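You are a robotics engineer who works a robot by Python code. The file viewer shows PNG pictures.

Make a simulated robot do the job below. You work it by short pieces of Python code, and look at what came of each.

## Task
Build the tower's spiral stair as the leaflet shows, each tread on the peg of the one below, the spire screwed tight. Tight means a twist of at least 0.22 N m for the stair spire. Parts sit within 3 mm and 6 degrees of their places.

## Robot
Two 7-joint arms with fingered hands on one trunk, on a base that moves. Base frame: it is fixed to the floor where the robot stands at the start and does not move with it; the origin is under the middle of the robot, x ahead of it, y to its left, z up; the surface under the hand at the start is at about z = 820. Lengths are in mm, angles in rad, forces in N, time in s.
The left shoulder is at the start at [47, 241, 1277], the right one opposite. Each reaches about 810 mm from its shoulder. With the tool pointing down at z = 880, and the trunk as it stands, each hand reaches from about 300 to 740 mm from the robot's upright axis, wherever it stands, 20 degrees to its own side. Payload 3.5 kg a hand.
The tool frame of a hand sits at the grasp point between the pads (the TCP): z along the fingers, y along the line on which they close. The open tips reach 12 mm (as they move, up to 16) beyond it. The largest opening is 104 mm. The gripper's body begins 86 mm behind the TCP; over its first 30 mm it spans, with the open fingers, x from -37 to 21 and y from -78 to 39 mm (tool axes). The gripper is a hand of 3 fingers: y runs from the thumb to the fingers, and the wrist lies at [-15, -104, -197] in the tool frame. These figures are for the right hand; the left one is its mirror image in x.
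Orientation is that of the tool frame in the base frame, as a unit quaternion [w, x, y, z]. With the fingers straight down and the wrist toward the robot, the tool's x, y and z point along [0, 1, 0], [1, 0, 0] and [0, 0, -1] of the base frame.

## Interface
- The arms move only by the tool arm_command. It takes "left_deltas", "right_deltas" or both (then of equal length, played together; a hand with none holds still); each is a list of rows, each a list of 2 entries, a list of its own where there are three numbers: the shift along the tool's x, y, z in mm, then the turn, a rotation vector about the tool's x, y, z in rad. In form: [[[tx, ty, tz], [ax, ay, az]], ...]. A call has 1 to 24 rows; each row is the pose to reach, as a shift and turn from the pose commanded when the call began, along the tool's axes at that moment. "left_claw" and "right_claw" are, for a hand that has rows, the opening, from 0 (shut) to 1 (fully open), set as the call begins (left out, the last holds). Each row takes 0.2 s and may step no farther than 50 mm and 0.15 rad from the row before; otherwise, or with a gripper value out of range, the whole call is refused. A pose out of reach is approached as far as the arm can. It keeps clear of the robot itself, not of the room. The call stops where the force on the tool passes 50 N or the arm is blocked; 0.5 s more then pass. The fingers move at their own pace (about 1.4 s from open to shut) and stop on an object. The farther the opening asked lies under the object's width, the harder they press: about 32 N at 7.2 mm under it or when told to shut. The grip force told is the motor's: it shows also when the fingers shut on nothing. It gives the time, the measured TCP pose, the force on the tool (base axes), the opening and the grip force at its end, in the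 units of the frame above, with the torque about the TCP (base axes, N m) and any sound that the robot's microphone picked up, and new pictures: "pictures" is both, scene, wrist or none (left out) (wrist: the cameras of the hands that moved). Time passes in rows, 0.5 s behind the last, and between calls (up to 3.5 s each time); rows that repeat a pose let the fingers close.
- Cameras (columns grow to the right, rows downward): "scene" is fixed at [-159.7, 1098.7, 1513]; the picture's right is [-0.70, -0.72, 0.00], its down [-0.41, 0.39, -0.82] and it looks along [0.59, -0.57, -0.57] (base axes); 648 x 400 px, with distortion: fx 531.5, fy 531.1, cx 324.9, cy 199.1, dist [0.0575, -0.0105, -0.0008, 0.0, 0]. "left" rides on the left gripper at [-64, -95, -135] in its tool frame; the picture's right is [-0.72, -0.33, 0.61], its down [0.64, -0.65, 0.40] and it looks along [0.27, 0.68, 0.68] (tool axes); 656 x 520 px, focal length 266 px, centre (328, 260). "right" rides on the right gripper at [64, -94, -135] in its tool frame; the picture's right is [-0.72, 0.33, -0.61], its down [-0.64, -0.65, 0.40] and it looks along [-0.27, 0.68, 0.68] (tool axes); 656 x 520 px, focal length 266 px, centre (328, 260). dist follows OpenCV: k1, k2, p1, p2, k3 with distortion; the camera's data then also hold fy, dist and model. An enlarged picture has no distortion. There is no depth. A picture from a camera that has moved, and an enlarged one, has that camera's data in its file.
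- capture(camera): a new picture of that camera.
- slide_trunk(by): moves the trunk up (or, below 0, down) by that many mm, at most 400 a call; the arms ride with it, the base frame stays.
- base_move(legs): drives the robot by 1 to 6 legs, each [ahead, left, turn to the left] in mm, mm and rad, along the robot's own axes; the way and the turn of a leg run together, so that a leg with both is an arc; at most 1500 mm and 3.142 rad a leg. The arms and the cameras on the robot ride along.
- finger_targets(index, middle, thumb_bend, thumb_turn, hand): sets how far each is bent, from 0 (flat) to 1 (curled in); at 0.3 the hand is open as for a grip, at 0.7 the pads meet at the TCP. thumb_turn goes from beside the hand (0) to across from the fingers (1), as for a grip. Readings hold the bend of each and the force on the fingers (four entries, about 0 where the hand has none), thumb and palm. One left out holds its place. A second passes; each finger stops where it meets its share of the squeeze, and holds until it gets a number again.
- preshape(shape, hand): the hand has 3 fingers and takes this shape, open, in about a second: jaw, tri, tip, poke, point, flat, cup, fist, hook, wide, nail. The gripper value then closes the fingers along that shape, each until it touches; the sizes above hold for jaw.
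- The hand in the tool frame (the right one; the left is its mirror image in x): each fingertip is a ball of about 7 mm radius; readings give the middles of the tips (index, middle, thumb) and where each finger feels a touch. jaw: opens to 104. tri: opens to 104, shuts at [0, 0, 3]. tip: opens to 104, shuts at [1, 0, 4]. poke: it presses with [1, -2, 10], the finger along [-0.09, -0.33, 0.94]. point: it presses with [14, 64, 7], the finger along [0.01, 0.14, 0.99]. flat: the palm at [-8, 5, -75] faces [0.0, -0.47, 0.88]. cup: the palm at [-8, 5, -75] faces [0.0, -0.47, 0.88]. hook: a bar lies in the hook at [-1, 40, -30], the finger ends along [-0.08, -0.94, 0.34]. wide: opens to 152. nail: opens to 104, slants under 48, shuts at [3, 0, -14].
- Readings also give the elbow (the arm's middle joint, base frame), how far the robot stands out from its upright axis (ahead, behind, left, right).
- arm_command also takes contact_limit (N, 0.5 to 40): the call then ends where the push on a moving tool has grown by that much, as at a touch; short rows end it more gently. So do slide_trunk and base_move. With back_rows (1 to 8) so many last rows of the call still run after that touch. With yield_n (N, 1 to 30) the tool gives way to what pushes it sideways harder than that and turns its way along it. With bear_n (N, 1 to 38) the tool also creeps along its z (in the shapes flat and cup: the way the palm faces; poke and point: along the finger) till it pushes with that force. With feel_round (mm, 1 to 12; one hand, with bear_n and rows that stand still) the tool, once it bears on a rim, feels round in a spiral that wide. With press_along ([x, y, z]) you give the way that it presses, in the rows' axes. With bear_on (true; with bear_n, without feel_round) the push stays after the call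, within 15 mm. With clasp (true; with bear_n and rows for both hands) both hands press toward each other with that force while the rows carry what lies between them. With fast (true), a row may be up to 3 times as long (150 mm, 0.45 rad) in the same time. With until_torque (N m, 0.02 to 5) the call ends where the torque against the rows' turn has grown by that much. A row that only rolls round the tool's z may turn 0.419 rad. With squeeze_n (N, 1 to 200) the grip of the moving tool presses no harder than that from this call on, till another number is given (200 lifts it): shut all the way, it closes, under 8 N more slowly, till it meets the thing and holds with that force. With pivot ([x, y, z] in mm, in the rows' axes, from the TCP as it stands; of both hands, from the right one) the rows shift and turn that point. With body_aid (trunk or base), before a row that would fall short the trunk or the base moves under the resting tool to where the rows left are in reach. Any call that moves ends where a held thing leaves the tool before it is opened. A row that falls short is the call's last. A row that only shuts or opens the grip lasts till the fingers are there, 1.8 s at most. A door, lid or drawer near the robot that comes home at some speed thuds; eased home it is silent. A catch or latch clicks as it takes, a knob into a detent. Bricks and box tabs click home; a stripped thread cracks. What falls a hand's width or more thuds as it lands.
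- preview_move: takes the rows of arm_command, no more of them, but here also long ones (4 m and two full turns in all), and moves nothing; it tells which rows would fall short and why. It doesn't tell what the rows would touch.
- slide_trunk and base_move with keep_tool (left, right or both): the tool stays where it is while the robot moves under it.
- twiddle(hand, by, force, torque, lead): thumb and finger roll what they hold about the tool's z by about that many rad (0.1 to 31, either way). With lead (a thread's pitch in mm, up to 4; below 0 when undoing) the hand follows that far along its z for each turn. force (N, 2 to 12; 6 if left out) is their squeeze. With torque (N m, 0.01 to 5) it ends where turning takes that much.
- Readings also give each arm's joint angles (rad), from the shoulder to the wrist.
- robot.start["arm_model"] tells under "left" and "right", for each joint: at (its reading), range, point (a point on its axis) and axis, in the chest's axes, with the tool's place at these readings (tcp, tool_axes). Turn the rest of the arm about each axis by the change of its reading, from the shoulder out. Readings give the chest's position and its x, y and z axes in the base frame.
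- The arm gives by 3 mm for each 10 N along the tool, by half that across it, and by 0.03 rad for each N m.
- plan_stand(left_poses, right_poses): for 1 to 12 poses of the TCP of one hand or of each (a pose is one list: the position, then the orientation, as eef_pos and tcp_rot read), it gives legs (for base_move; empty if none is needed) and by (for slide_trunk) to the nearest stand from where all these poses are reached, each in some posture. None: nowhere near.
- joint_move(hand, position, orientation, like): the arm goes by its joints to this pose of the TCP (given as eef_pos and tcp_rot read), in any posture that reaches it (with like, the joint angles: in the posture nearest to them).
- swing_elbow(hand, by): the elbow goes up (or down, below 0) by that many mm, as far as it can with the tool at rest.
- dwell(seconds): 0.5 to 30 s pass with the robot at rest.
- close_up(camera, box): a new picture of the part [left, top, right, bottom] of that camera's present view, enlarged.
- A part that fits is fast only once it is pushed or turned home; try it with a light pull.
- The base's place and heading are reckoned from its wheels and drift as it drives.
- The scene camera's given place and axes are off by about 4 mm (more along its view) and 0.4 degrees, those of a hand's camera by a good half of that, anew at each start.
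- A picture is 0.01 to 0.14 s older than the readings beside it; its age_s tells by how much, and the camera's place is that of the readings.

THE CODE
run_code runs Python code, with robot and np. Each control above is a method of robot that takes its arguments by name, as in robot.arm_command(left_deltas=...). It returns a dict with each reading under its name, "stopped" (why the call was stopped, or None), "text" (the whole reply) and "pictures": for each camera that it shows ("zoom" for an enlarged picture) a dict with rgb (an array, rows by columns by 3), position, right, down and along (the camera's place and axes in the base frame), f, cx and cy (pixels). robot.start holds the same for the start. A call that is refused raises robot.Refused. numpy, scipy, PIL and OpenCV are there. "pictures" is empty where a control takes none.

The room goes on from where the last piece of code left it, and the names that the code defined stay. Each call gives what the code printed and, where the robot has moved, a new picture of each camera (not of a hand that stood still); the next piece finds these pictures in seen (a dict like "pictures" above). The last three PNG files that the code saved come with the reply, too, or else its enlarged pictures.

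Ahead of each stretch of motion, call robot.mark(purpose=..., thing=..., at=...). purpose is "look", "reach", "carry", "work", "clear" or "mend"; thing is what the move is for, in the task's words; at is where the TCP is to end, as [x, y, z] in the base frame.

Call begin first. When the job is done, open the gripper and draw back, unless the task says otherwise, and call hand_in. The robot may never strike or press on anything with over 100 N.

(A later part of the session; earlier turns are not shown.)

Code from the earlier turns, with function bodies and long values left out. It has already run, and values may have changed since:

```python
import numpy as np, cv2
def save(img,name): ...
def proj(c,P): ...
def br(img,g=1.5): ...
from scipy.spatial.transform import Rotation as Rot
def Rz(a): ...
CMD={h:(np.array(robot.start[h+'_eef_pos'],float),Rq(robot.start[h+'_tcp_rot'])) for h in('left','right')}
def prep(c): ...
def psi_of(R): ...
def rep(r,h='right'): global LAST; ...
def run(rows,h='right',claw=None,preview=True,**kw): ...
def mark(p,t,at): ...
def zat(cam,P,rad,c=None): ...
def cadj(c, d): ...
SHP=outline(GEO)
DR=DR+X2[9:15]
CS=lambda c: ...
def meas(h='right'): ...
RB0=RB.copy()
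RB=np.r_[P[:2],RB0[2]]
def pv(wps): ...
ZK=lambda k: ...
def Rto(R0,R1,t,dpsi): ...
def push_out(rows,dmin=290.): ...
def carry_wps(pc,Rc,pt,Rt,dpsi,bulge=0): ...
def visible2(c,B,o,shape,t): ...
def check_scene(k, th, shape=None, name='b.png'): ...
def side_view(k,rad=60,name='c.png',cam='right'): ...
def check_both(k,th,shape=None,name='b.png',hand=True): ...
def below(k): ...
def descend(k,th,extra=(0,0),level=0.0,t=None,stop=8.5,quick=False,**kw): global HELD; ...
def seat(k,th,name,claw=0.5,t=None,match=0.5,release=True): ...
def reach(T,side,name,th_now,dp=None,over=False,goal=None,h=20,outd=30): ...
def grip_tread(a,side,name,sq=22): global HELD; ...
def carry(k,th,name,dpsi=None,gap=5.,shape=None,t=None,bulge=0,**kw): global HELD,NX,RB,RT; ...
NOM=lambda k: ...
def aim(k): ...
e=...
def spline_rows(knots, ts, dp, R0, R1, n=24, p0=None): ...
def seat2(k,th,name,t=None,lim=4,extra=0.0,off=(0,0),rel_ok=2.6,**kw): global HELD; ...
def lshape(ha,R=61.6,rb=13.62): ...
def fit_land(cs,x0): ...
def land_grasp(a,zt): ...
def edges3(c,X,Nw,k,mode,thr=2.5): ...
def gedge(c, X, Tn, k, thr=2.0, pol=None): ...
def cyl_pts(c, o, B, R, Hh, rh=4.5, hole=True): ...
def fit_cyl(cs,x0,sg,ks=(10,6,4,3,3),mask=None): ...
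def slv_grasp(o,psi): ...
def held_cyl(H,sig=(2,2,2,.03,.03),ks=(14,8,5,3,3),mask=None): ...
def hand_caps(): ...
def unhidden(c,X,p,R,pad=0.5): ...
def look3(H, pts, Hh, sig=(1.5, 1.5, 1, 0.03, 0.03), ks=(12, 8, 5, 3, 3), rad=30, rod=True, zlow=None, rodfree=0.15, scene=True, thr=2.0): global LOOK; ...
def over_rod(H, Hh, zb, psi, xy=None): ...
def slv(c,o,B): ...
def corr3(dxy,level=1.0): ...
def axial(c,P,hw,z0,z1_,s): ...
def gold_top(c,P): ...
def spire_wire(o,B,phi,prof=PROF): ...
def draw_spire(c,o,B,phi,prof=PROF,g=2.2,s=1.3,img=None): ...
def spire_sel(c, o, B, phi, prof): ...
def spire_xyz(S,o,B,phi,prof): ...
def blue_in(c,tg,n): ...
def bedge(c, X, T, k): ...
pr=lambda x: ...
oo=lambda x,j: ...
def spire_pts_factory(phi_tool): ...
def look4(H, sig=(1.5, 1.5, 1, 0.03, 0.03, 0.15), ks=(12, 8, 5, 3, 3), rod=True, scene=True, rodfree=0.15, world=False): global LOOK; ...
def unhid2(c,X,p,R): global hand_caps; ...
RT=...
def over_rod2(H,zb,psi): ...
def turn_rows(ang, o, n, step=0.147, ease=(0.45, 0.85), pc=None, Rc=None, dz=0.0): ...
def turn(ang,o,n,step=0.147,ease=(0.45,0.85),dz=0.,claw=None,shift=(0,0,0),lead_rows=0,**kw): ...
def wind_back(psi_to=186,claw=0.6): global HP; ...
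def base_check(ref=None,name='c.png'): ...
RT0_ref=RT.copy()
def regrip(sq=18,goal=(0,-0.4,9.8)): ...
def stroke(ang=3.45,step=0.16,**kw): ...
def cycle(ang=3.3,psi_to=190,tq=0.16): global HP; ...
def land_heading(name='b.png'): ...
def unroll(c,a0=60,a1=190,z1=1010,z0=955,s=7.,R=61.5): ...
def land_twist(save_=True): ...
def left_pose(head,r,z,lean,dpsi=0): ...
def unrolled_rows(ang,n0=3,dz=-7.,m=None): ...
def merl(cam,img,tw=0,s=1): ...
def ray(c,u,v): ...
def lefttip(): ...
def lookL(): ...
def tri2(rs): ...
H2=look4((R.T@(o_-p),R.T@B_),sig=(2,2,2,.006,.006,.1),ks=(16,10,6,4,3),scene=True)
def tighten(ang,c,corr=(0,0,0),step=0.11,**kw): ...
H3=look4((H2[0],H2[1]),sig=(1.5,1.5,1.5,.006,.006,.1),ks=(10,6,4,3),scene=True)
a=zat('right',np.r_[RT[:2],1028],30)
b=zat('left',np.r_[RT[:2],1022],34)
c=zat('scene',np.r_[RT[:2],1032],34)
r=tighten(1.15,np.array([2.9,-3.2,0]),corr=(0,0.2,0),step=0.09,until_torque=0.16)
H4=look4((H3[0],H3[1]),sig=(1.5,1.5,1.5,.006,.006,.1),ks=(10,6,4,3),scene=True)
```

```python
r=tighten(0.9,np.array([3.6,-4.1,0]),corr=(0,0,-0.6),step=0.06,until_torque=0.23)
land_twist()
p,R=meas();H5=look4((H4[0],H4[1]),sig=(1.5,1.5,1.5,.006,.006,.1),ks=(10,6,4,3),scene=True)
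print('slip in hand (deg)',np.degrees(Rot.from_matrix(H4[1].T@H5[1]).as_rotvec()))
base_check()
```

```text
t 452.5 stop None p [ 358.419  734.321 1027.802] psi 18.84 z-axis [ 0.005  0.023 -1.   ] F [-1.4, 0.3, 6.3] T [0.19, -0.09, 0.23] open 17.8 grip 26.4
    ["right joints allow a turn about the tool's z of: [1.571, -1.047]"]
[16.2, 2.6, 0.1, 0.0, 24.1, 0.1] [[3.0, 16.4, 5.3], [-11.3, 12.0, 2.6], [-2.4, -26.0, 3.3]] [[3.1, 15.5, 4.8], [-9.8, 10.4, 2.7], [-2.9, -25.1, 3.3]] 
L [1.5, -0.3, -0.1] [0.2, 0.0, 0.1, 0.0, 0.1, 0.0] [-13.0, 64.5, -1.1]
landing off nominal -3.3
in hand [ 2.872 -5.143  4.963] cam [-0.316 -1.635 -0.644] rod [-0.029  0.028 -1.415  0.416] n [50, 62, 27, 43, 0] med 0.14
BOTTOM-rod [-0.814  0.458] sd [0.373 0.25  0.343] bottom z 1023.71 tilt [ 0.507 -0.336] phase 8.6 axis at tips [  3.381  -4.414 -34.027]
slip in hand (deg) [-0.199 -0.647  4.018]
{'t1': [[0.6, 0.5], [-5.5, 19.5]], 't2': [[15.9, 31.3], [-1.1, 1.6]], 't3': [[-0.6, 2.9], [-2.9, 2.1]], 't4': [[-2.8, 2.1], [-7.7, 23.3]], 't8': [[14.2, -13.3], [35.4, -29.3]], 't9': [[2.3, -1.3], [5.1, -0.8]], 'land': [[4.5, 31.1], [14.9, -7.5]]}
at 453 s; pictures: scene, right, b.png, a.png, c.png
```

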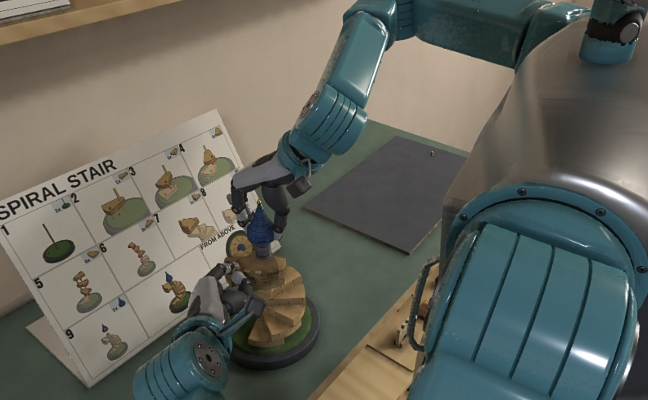

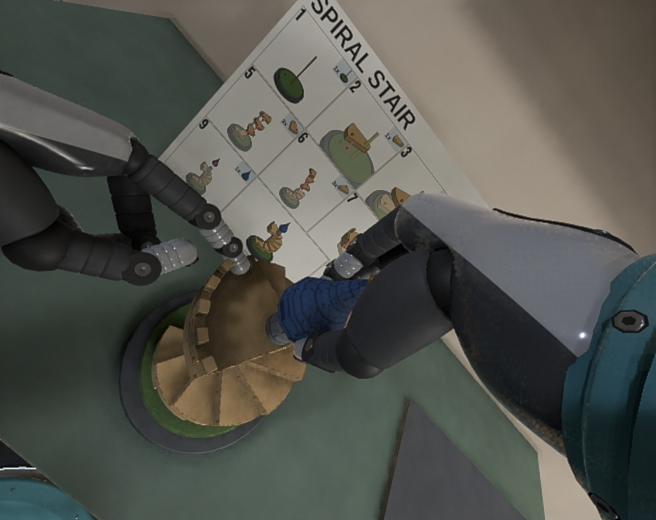

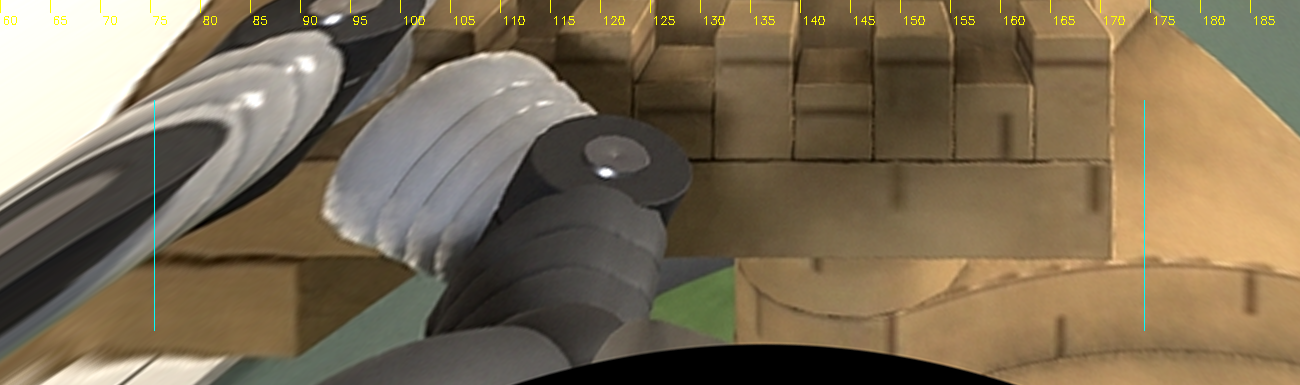

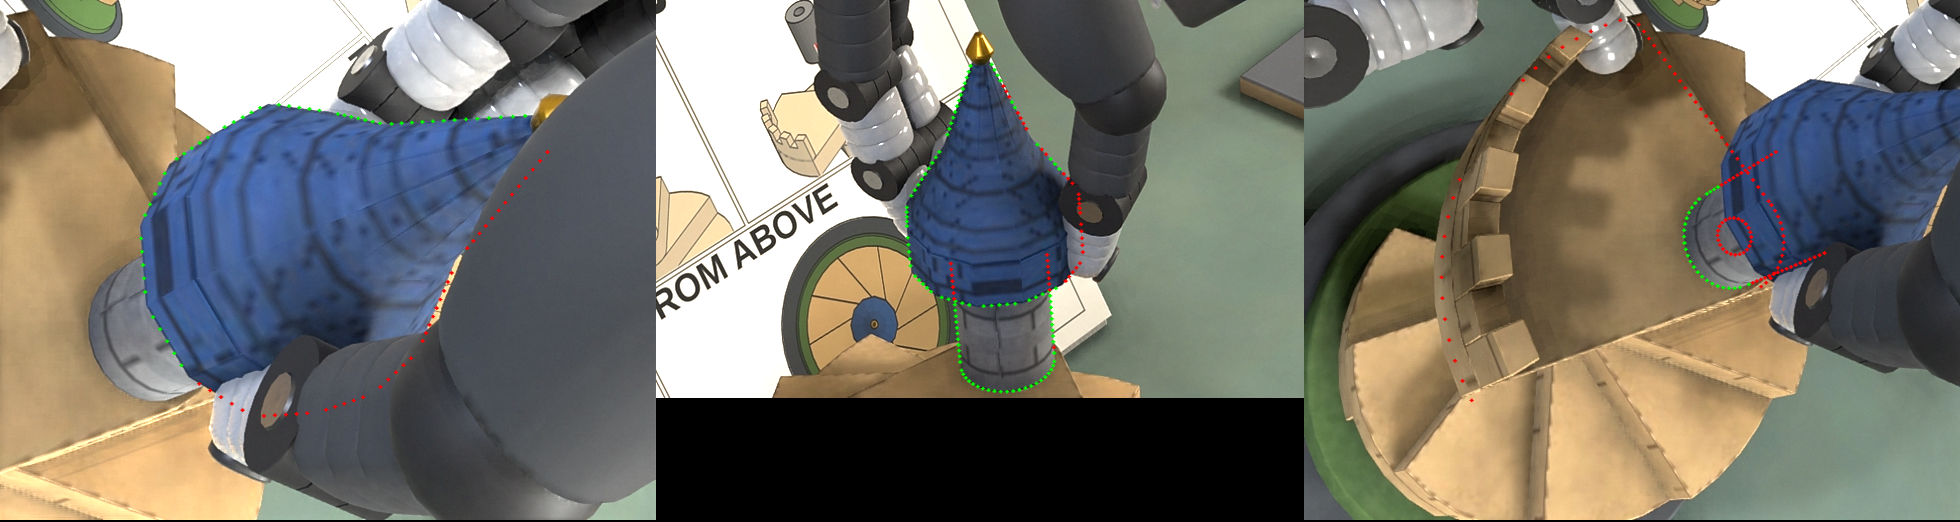

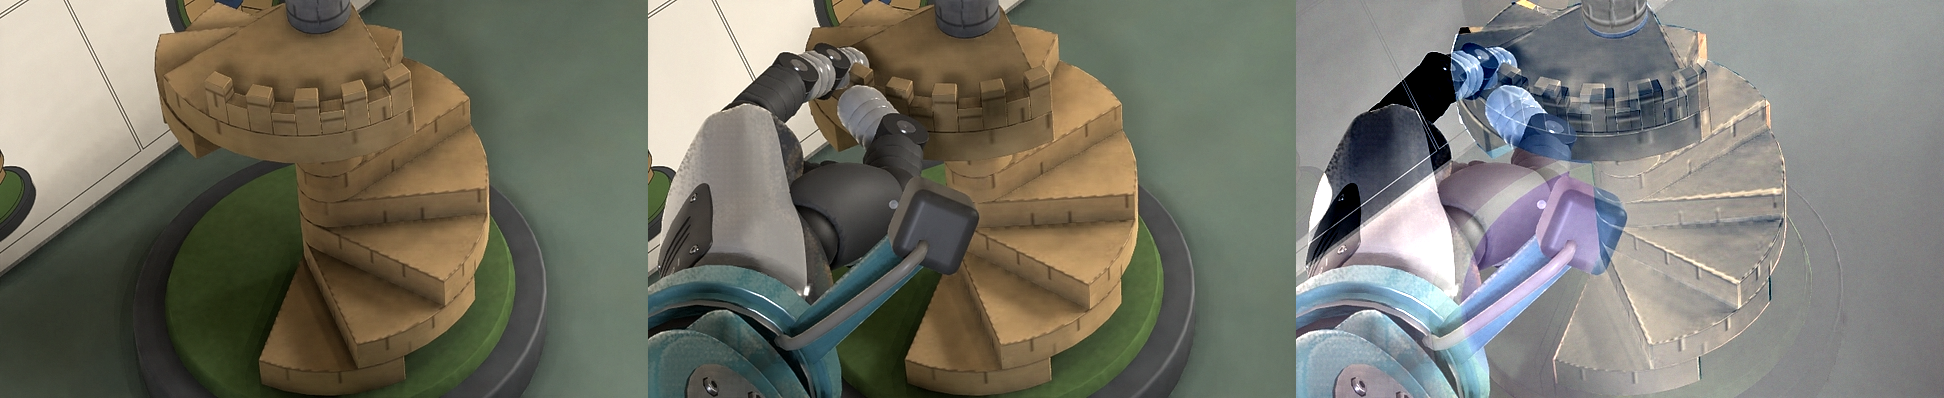

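```python
TS=[]
for i in range(3):
    r=robot.dwell(seconds=0.5);LAST=r;TS.append(r['right_ft_torque']);print(r['clock'],r['right_ft_torque'],r['right_mean force'],r['right_finger forces'],r['right_opening'],'| L',r['left_mean force'],r['left_ft_torque'],r['left_finger forces'],r['left_fingertips'][0])
land_twist()
a=zat('right',np.r_[RT[:2]+55*e(100),997],22);b=zat('left',np.r_[RT[:2],985],70)
save(np.hstack([br(a['rgb'],1.7),br(b['rgb'],1.6)]),'c.png')
```

```text
453.0 [0.28, -0.17, 0.2] [-2.06, 1.43, 4.76] [0.0, 0.0, 0.1, 0.0, 0.0, 0.0] 17.6 | L [3.01, -0.29, -0.63] [0.01, 0.09, 0.0] [0.0, 0.0, 0.1, 0.1, 0.0, 0.0] [-13.0, 64.5, -1.1]
453.5 [0.49, -0.42, 0.32] [-1.3, 1.11, 5.25] [16.2, 2.9, 0.1, 0.0, 23.9, 0.0] 18.0 | L [2.61, -0.35, -0.51] [0.08, 0.14, -0.07] [0.2, 0.1, 0.0, 0.0, 0.0, 0.0] [-13.0, 64.5, -1.1]
454.0 [0.03, 0.13, 0.13] [-0.5, 1.61, 5.02] [0.1, 0.0, 0.1, 0.1, 0.0, 0.0] 18.0 | L [2.58, -0.37, -0.44] [0.04, 0.06, 0.01] [0.1, 0.0, 0.0, 0.0, 0.1, 0.0] [-13.0, 64.5, -1.1]
landing off nominal -3.3
at 454 s; pictures: scene, b.png, c.png
```

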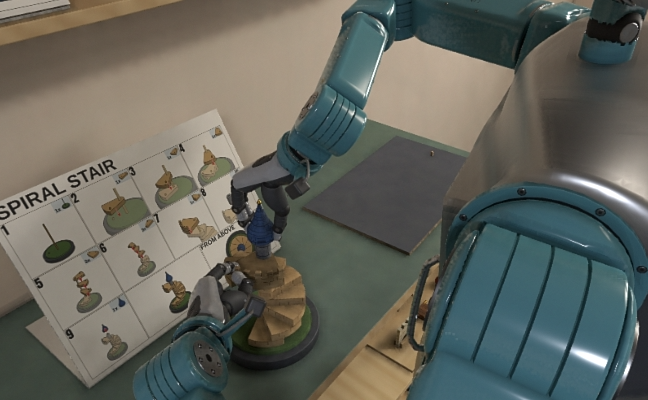

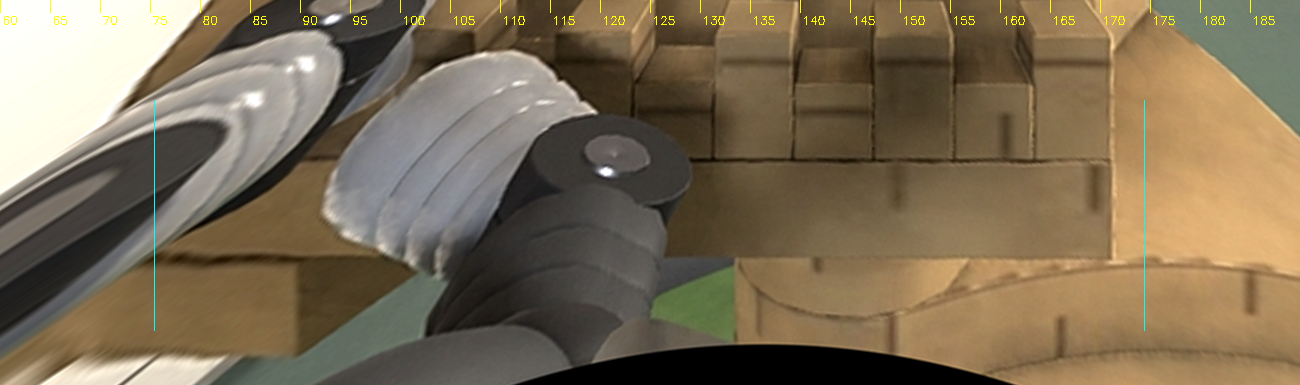

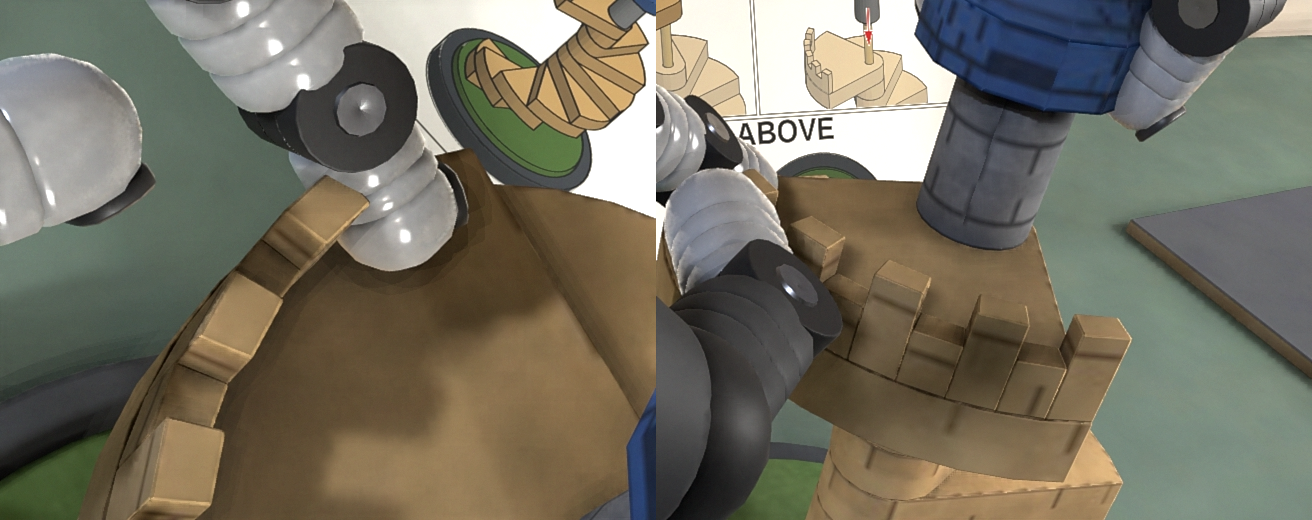

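```python
print(NOM, np.array(SHP[0]).shape if isinstance(SHP,tuple) else SHP)
NOMH={k:138.9+36*(k-1) for k in range(1,10)};NOMH[10]=124.9
def polar(c,z,a0,a1,r0=44,r1=68,s=8.,sa=8.):
    A=np.radians(np.arange(a0,a1,1/sa));Rr=np.arange(r1,r0,-1/s);aa,rr=np.meshgrid(A,Rr)
    P=np.c_[RT[0]+(rr*np.cos(aa)).ravel(),RT[1]+(rr*np.sin(aa)).ravel(),np.full(aa.size,z)];uv=proj(c,P).reshape(len(Rr),len(A),2).astype(np.float32)
    return cv2.remap(br(c['rgb'],1.6),uv[...,0],uv[...,1],cv2.INTER_CUBIC)
def corners(cams=('right','scene'),name='c.png',side=-1):
    rowsI=[]
    for cn in cams:
        row=[]
        for k in range(1,11):
            ha=49.5 if k==10 else 26.9;a=NOMH[k]+side*ha;X=np.r_[RT[:2]+57*e(a),ZK(k)]
            try:
                c=zat(cn,X,22);c=CS(prep(c)) if cn=='scene' else cadj(prep(c),DR) if cn=='right' else c
                im=polar(c,ZK(k),a-11,a+11)
            except Exception as ex: im=np.zeros((192,176,3),np.uint8)
            im=im[:192,:176].copy()
            for d_ in range(-9,10,3): cv2.line(im,(88+8*d_,0),(88+8*d_,70 if d_==0 else 14),(0,255,255))
            cv2.line(im,(0,52),(12,52),(0,255,255));cv2.putText(im,str(k),(3,186),0,.5,(255,255,0));row.append(np.pad(im,((0,4),(0,4),(0,0))))
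        rowsI.append(np.hstack(row))
    save(np.vstack(rowsI),name)
corners(('right','scene','left'))
save(np.hstack([br(zat('right',np.r_[RT[:2],930],85)['rgb'],1.6),br(zat('left',np.r_[RT[:2],920],95)['rgb'],1.6)]),'a.png')
```

```text
<function <lambda> at 0x7fc538f19a80> (116, 3)
at 454 s; pictures: c.png, a.png
```

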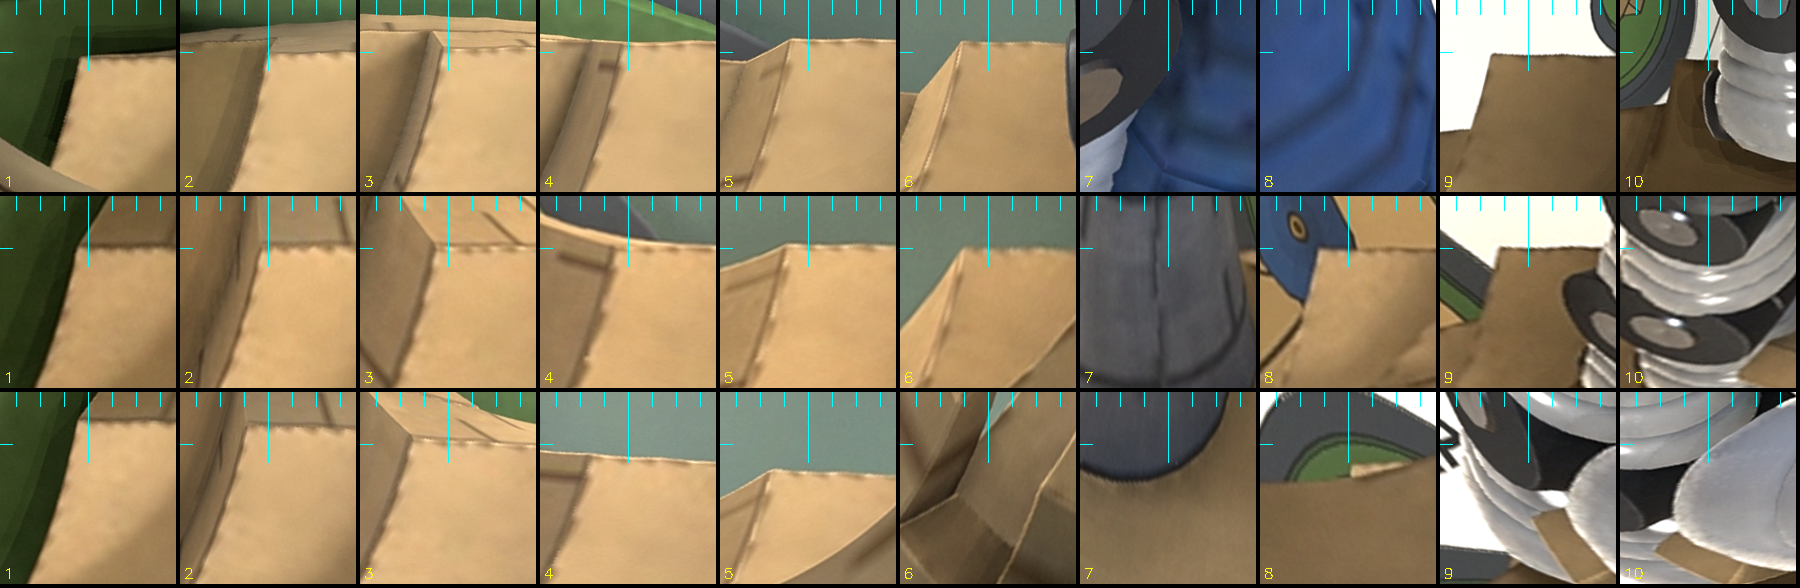

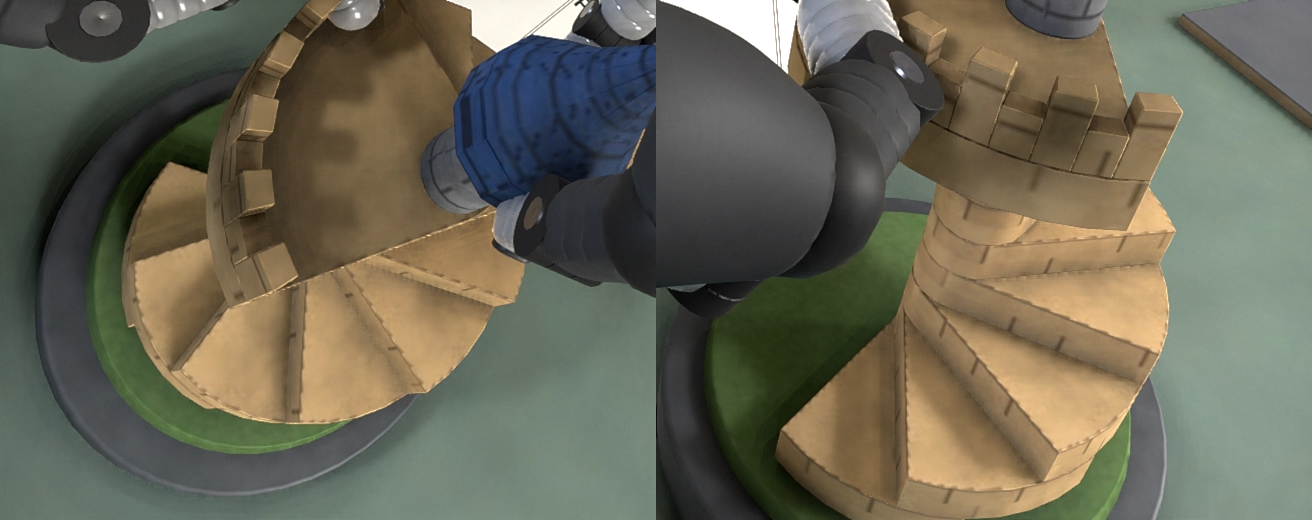

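```python
p0,R0=CMD['left'];dirn=np.r_[e(188),0]
rows=[(p0+dirn*s,R0) for s in(0.5,1.1,1.7,2.3,2.9,3.4,3.8,4.0,4.0)]
mark('work','landing (ease back to its place)',rows[-1][0])
r=run(rows,h='left',contact_limit=6,pictures='none');print(r['left_finger forces'],r['left_fingertips'][0],r.get('left_mean force'),'| R',r['right_ft_torque'],r['right_wrist_force'],r['right_finger forces'],r['right_opening'])
lefttip();land_twist();corners(('right','scene'))
```

```text
t 456.0 stop None p [281.  798.7 978.3] psi -0.53 z-axis [ 0.032 -0.815 -0.578] F [2.6, 0.1, -0.6] T [0.03, 0.05, 0.02] open 0.0 grip 0.1
    ["left joints allow a turn about the tool's z of: [3.316, -2.443]"]
[0.1, 0.0, 0.0, 0.0, 0.1, 0.1] [-13.2, 65.8, -0.9] None | R [-0.04, 0.08, 0.14] [-1.0, 1.8, 4.0] [0.0, 0.0, 0.0, 0.1, 0.0, 0.0] 18.0
tip [345.808 791.179 994.05 ] head 98.1 r 54.9
landing off nominal -0.2
at 456 s; pictures: scene, left, b.png, c.png
```

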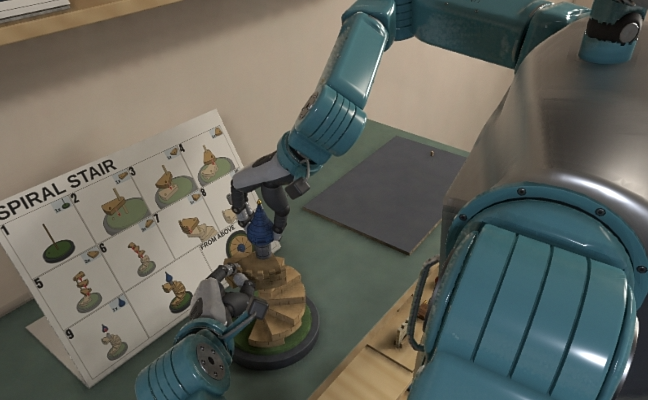

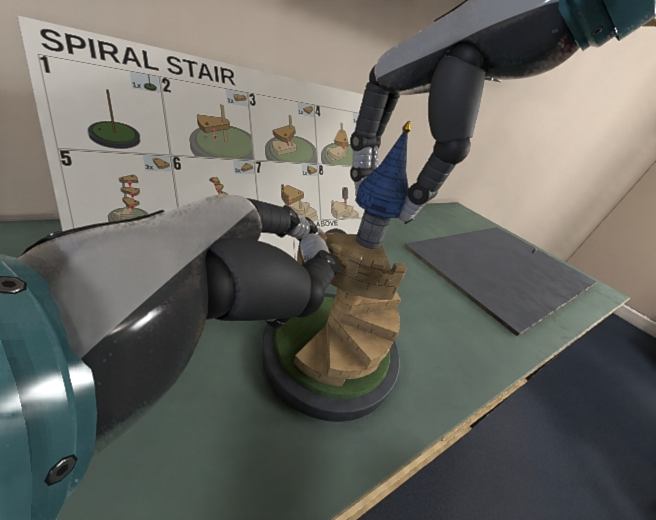

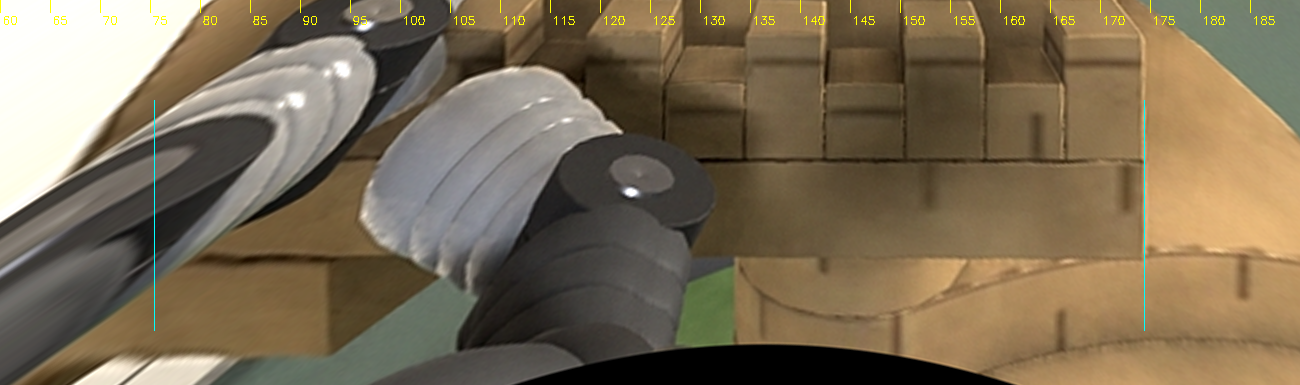

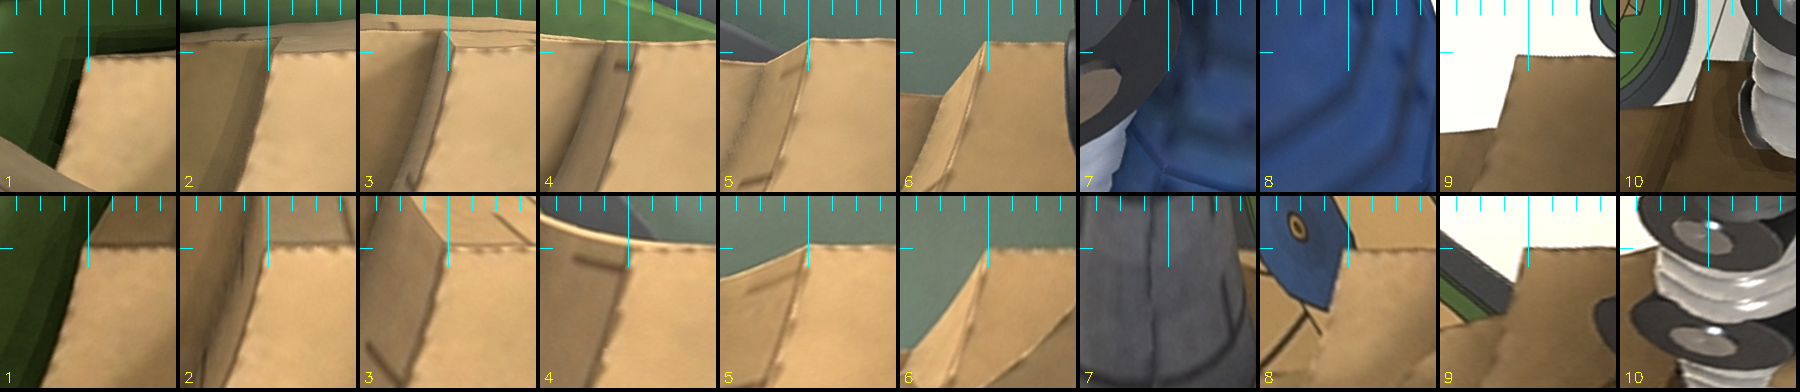

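```python
p,R=meas();H6=look4((H5[0],H5[1]),sig=(1.5,1.5,1.5,.006,.006,.1),ks=(10,6,4,3),scene=True)
mark('work','stair spire (screw tight)',meas()[0])
r=tighten(0.8,H6[0]*[1,1,0]+[0.2,0.3,0],corr=(0,0.1,-0.5),step=0.06,until_torque=0.26)
land_twist();corners(('right','scene'))
p,R=meas();H7=look4((H6[0],H6[1]),sig=(1.5,1.5,1.5,.006,.006,.1),ks=(10,6,4,3),scene=True)
print('slip in hand (deg)',np.degrees(Rot.from_matrix(H6[1].T@H7[1]).as_rotvec()))
```

```text
in hand [ 2.951 -4.981  4.987] cam [-1.257 -0.616 -0.212] rod [-0.032  0.033 -1.261  0.213] n [50, 64, 27, 35, 3] med 0.10
BOTTOM-rod [-0.578  0.289] sd [0.407 0.265 0.362] bottom z 1023.63 tilt [ 0.132 -0.062] phase 7.3 axis at tips [  3.384  -4.418 -34.007]
t 459.5 stop None p [ 356.279  728.239 1025.345] psi -27.48 z-axis [ 0.007  0.018 -1.   ] F [1.7, -5.9, 1.9] T [0.27, 0.03, 0.09] open 0.3 grip 26.4
    ["right joints allow a turn about the tool's z of: [0.698, -1.92]"]
[3.3, 0.0, 0.0, 0.1, 4.4, 0.0] [[5.0, -8.4, -2.5], [-10.2, -2.1, -0.4], [-1.8, 15.1, -8.9]] [[6.4, -8.5, -4.3], None, [7.2, -28.7, -51.9]] 
L [0.0, 0.0, 1.0] [0.0, 0.0, 0.1, 0.0, 0.0, 0.0] [-13.6, 63.6, -0.3]
landing off nominal -1.7
in hand [ 1.668 -5.775  5.331] cam [ 1.891 -0.93  -0.145] rod [-0.01  -0.026 -0.113 -0.472] n [0, 5, 11, 20, 3] med 0.51
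BOTTOM-rod [-0.602 -5.433] sd [1.642 1.384 1.564] bottom z 1021.73 tilt [ 0.555 -0.827] phase 0.4 axis at tips [  2.106  -5.212 -33.662]
slip in hand (deg) [-0.001 -0.006  9.18 ]
at 460 s; pictures: scene, right, b.png, c.png, a.png
```

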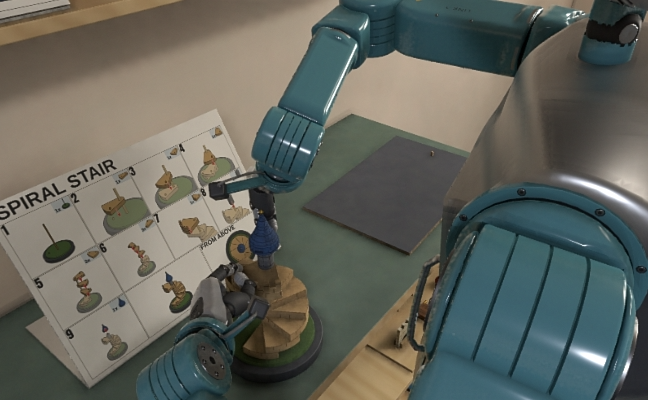

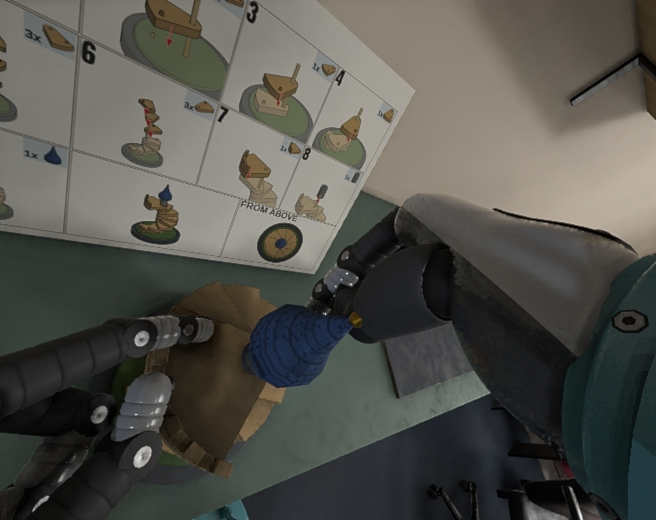

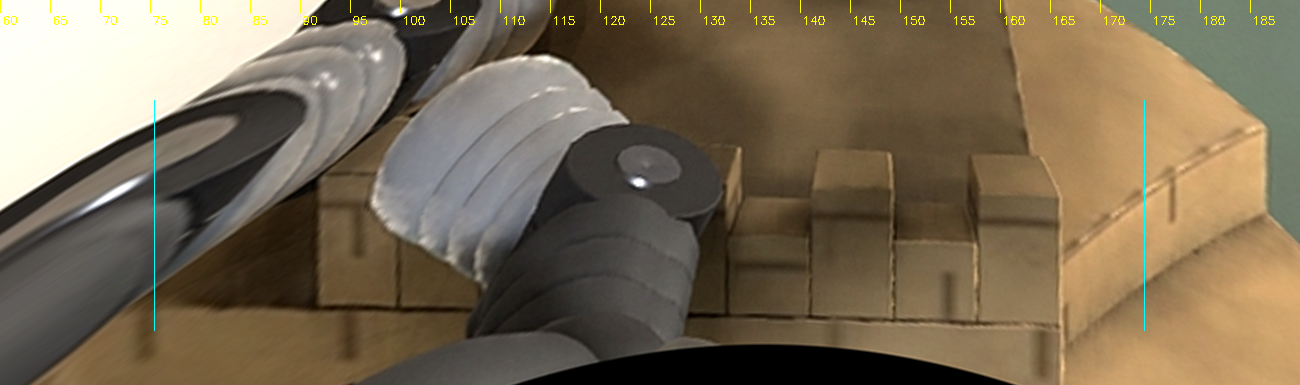

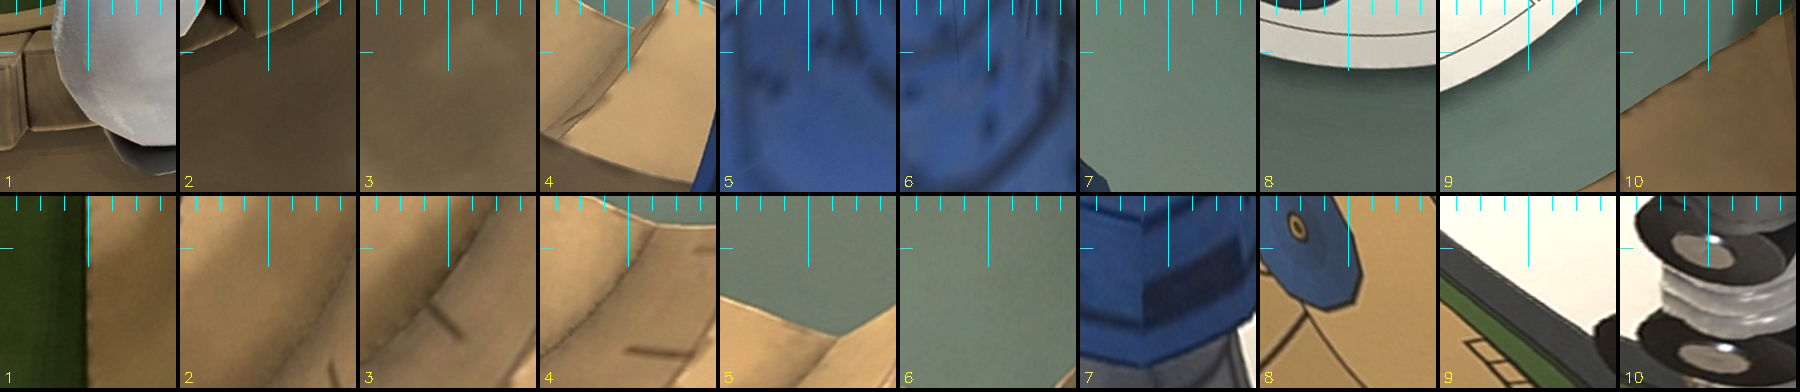

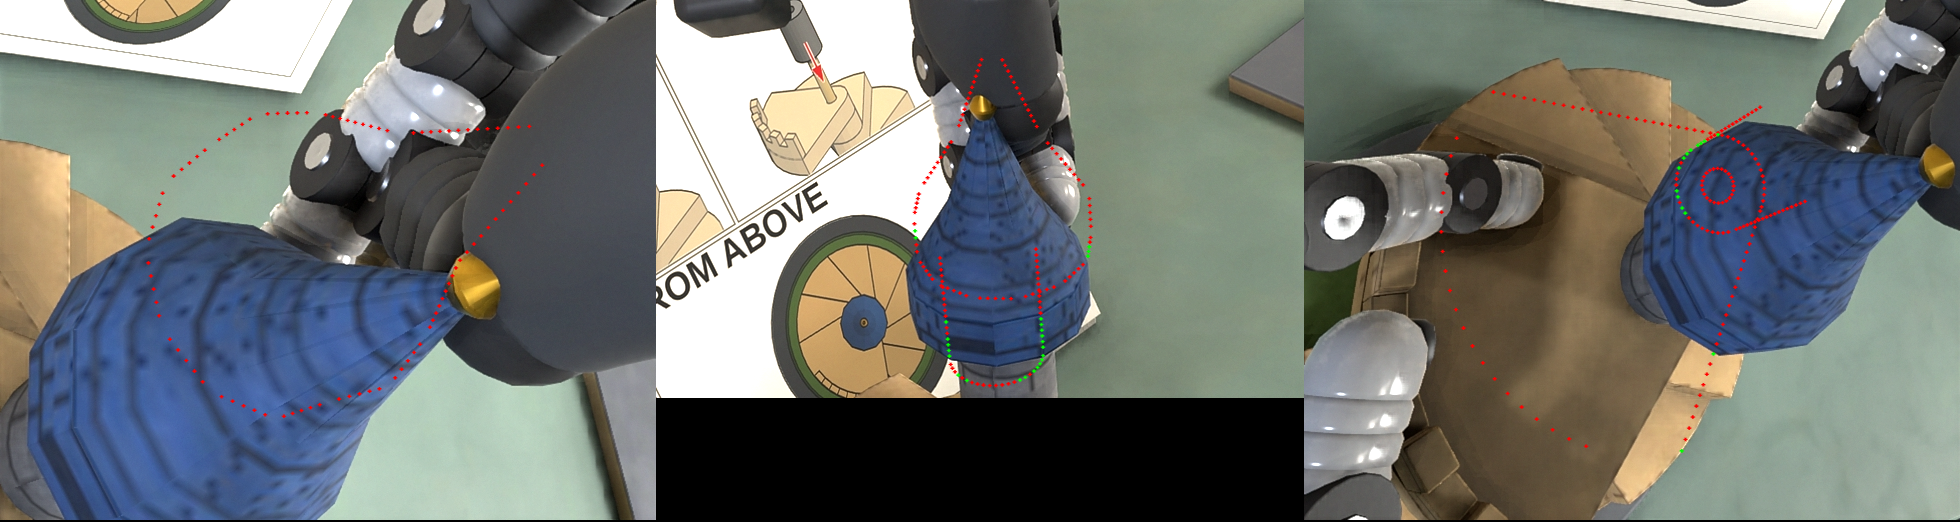

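```python
print(LAST['text'])
a=zat('scene',np.r_[RT[:2]+20*e(145),950],135);save(cv2.resize(br(a['rgb'],1.5),None,fx=2,fy=2,interpolation=cv2.INTER_CUBIC),'a.png')
l=robot.capture(camera='left')['pictures']['left'];rr=robot.capture(camera='right')['pictures']['right']
save(np.hstack([br(l['rgb'],1.4),br(rr['rgb'],1.4)]),'b.png')
save(np.hstack([br(zat('left',np.r_[RT[:2]+20*e(145),1045],60)['rgb'],1.6),br(zat('left',np.r_[RT[:2]+20*e(145),870],110)['rgb'],1.6)]),'c.png')
```

```text
clock: 459.5
left_eef_pos: [281.5, 797.2, 979.3]
left_tcp_rot: [0.345, 0.642, 0.613, -0.304]
left_wrist_force: [0.0, 0.0, 1.0]
left_ft_torque: [0.01, 0.0, 0.0]
left_opening: 0.0
left_gripper_force: 0.0
left_shape: point
left_bend: [0.28, 1.0, 1.0, 0.87]
left_finger forces: [0.0, 0.0, 0.1, 0.0, 0.0, 0.0]
left_fingertips: [[-13.6, 63.6, -0.3], [8.8, -7.4, -58.0], [-18.3, 31.2, -27.1]]
left_joint angles: [0.152, 0.632, -0.44, 2.08, 1.244, -0.824, 0.435]
left_elbow: [-96.4, 1042.5, 1030.8]
right_eef_pos: [356.4, 725.5, 1028.2]
right_tcp_rot: [-0.005, 0.854, 0.52, 0.007]
right_wrist_force: [1.7, -5.9, 1.9]
right_ft_torque: [0.27, 0.03, 0.09]
right_opening: 0.3
right_gripper_force: 26.4
right_shape: jaw
right_bend: [0.76, 0.73, 0.81, 1.0]
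right_finger forces: [3.3, 0.0, 0.0, 0.1, 4.4, 0.0]
right_fingertips: [[5.0, -8.4, -2.5], [-10.2, -2.1, -0.4], [-1.8, 15.1, -8.9]]
right_touch: [[6.4, -8.5, -4.3], -, [7.2, -28.7, -51.9]]
right_joint angles: [1.728, 0.093, -1.833, 1.845, 1.215, -1.841, 2.557]
right_elbow: [361.9, 512.8, 1296.1]
right joints allow a turn about the tool's z of: [0.698, -1.92]
trunk travel left (down, up): [-374.0, 380.0]
robot x, y, heading: [-49.9, 624.4, 0.331]
stands out: [459.0, 240.0, 482.0, 306.0]
chest position: [-23.7, 628.7, 1280.5]
chest axes: [[0.9422, 0.3266, -0.075], [-0.3275, 0.9449, 0.0013], [0.0713, 0.0234, 0.9972]]
at 460 s; pictures: a.png, b.png, c.png
```

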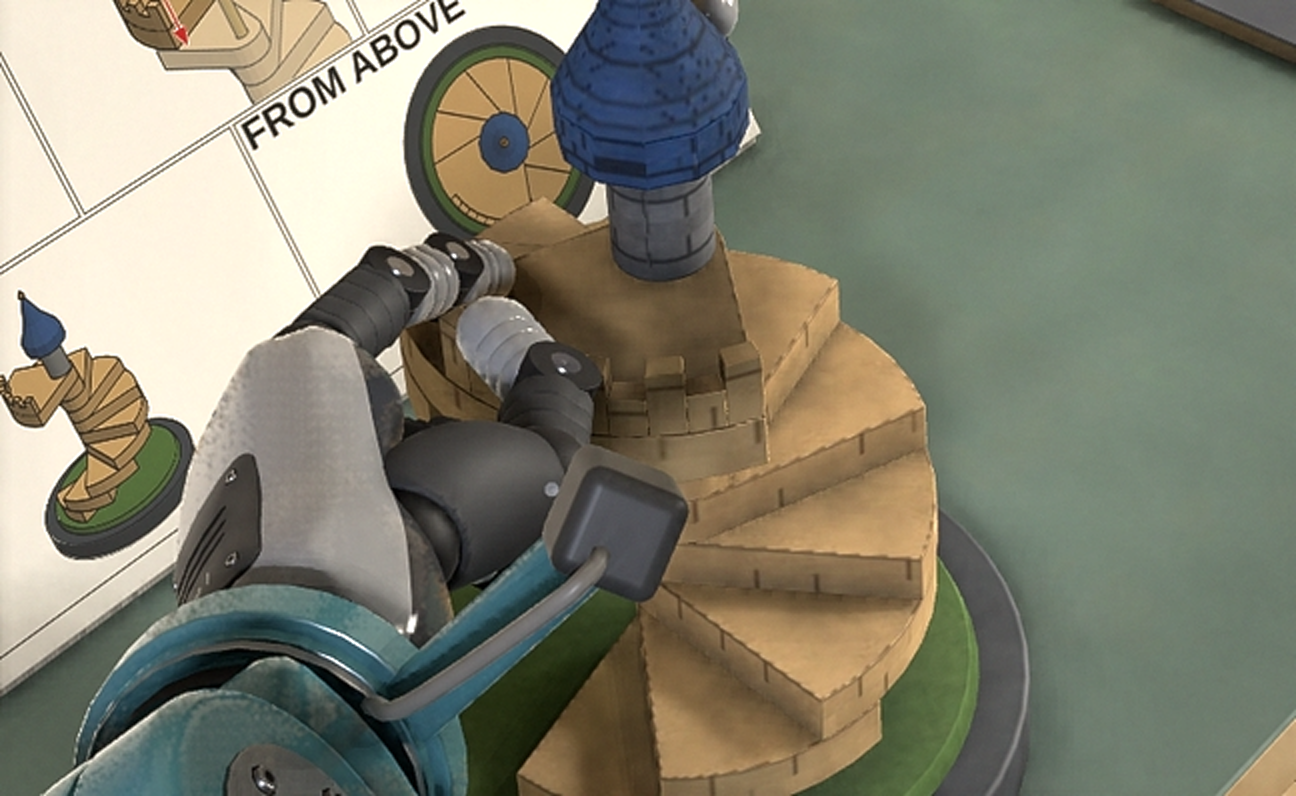

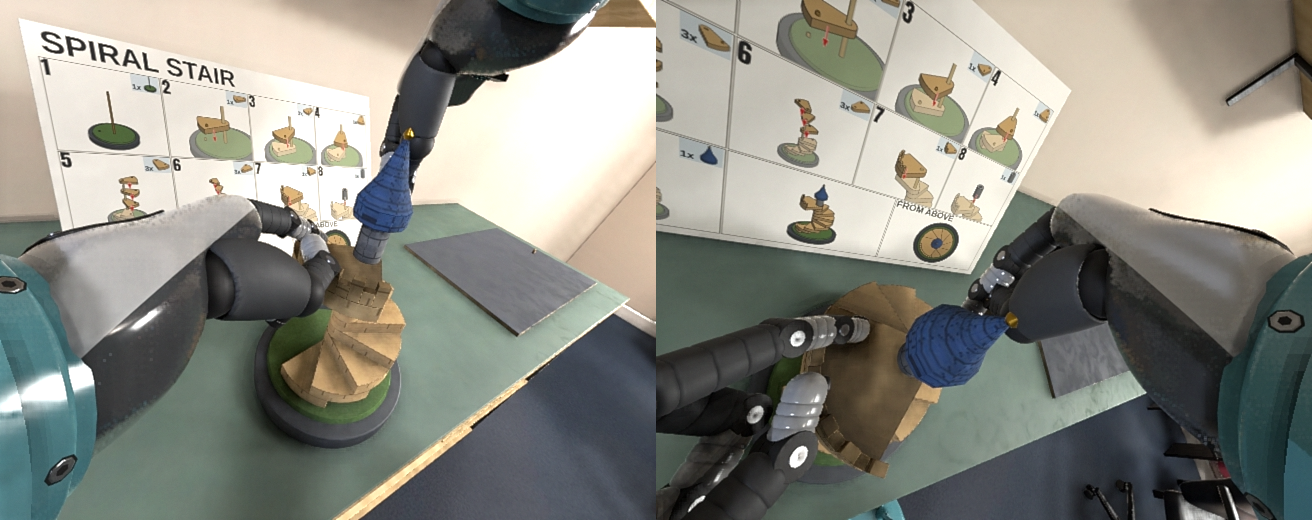

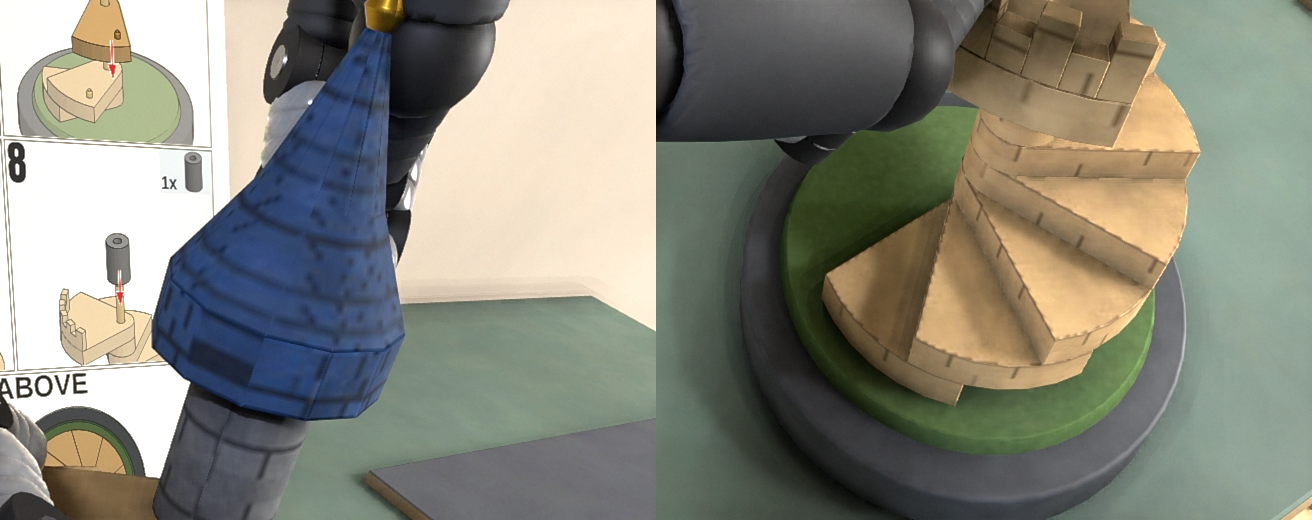

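```python
print(RB,RB0,RT0_ref,RT,DR)
X0_=np.r_[RT[:2]+25*e(135),1055]
cs=CS(prep(zat('scene',X0_,45)));cr=cadj(prep(zat('right',X0_,45)),DR);cl=prep(zat('left',X0_,48))
save(np.hstack([np.pad(br(cs['rgb'],1.6),((0,122),(0,0),(0,0)))[:520],br(cr['rgb'],1.6),br(cl['rgb'],1.5)]),'a.png')
cb=CS(prep(zat('scene',np.r_[RT[:2]+25*e(135),850],115)));save(cv2.resize(br(cb['rgb'],1.8),None,fx=2,fy=2,interpolation=cv2.INTER_CUBIC),'b.png')
```

```text
[353.472 736.827 848.388] [355.219 738.008 848.388] [ 353.499  736.815 1034.957] [ 353.499  736.815 1034.957] [-0.649  0.729  0.596 -0.005  0.003 -0.003]
at 460 s; pictures: a.png, b.png
```

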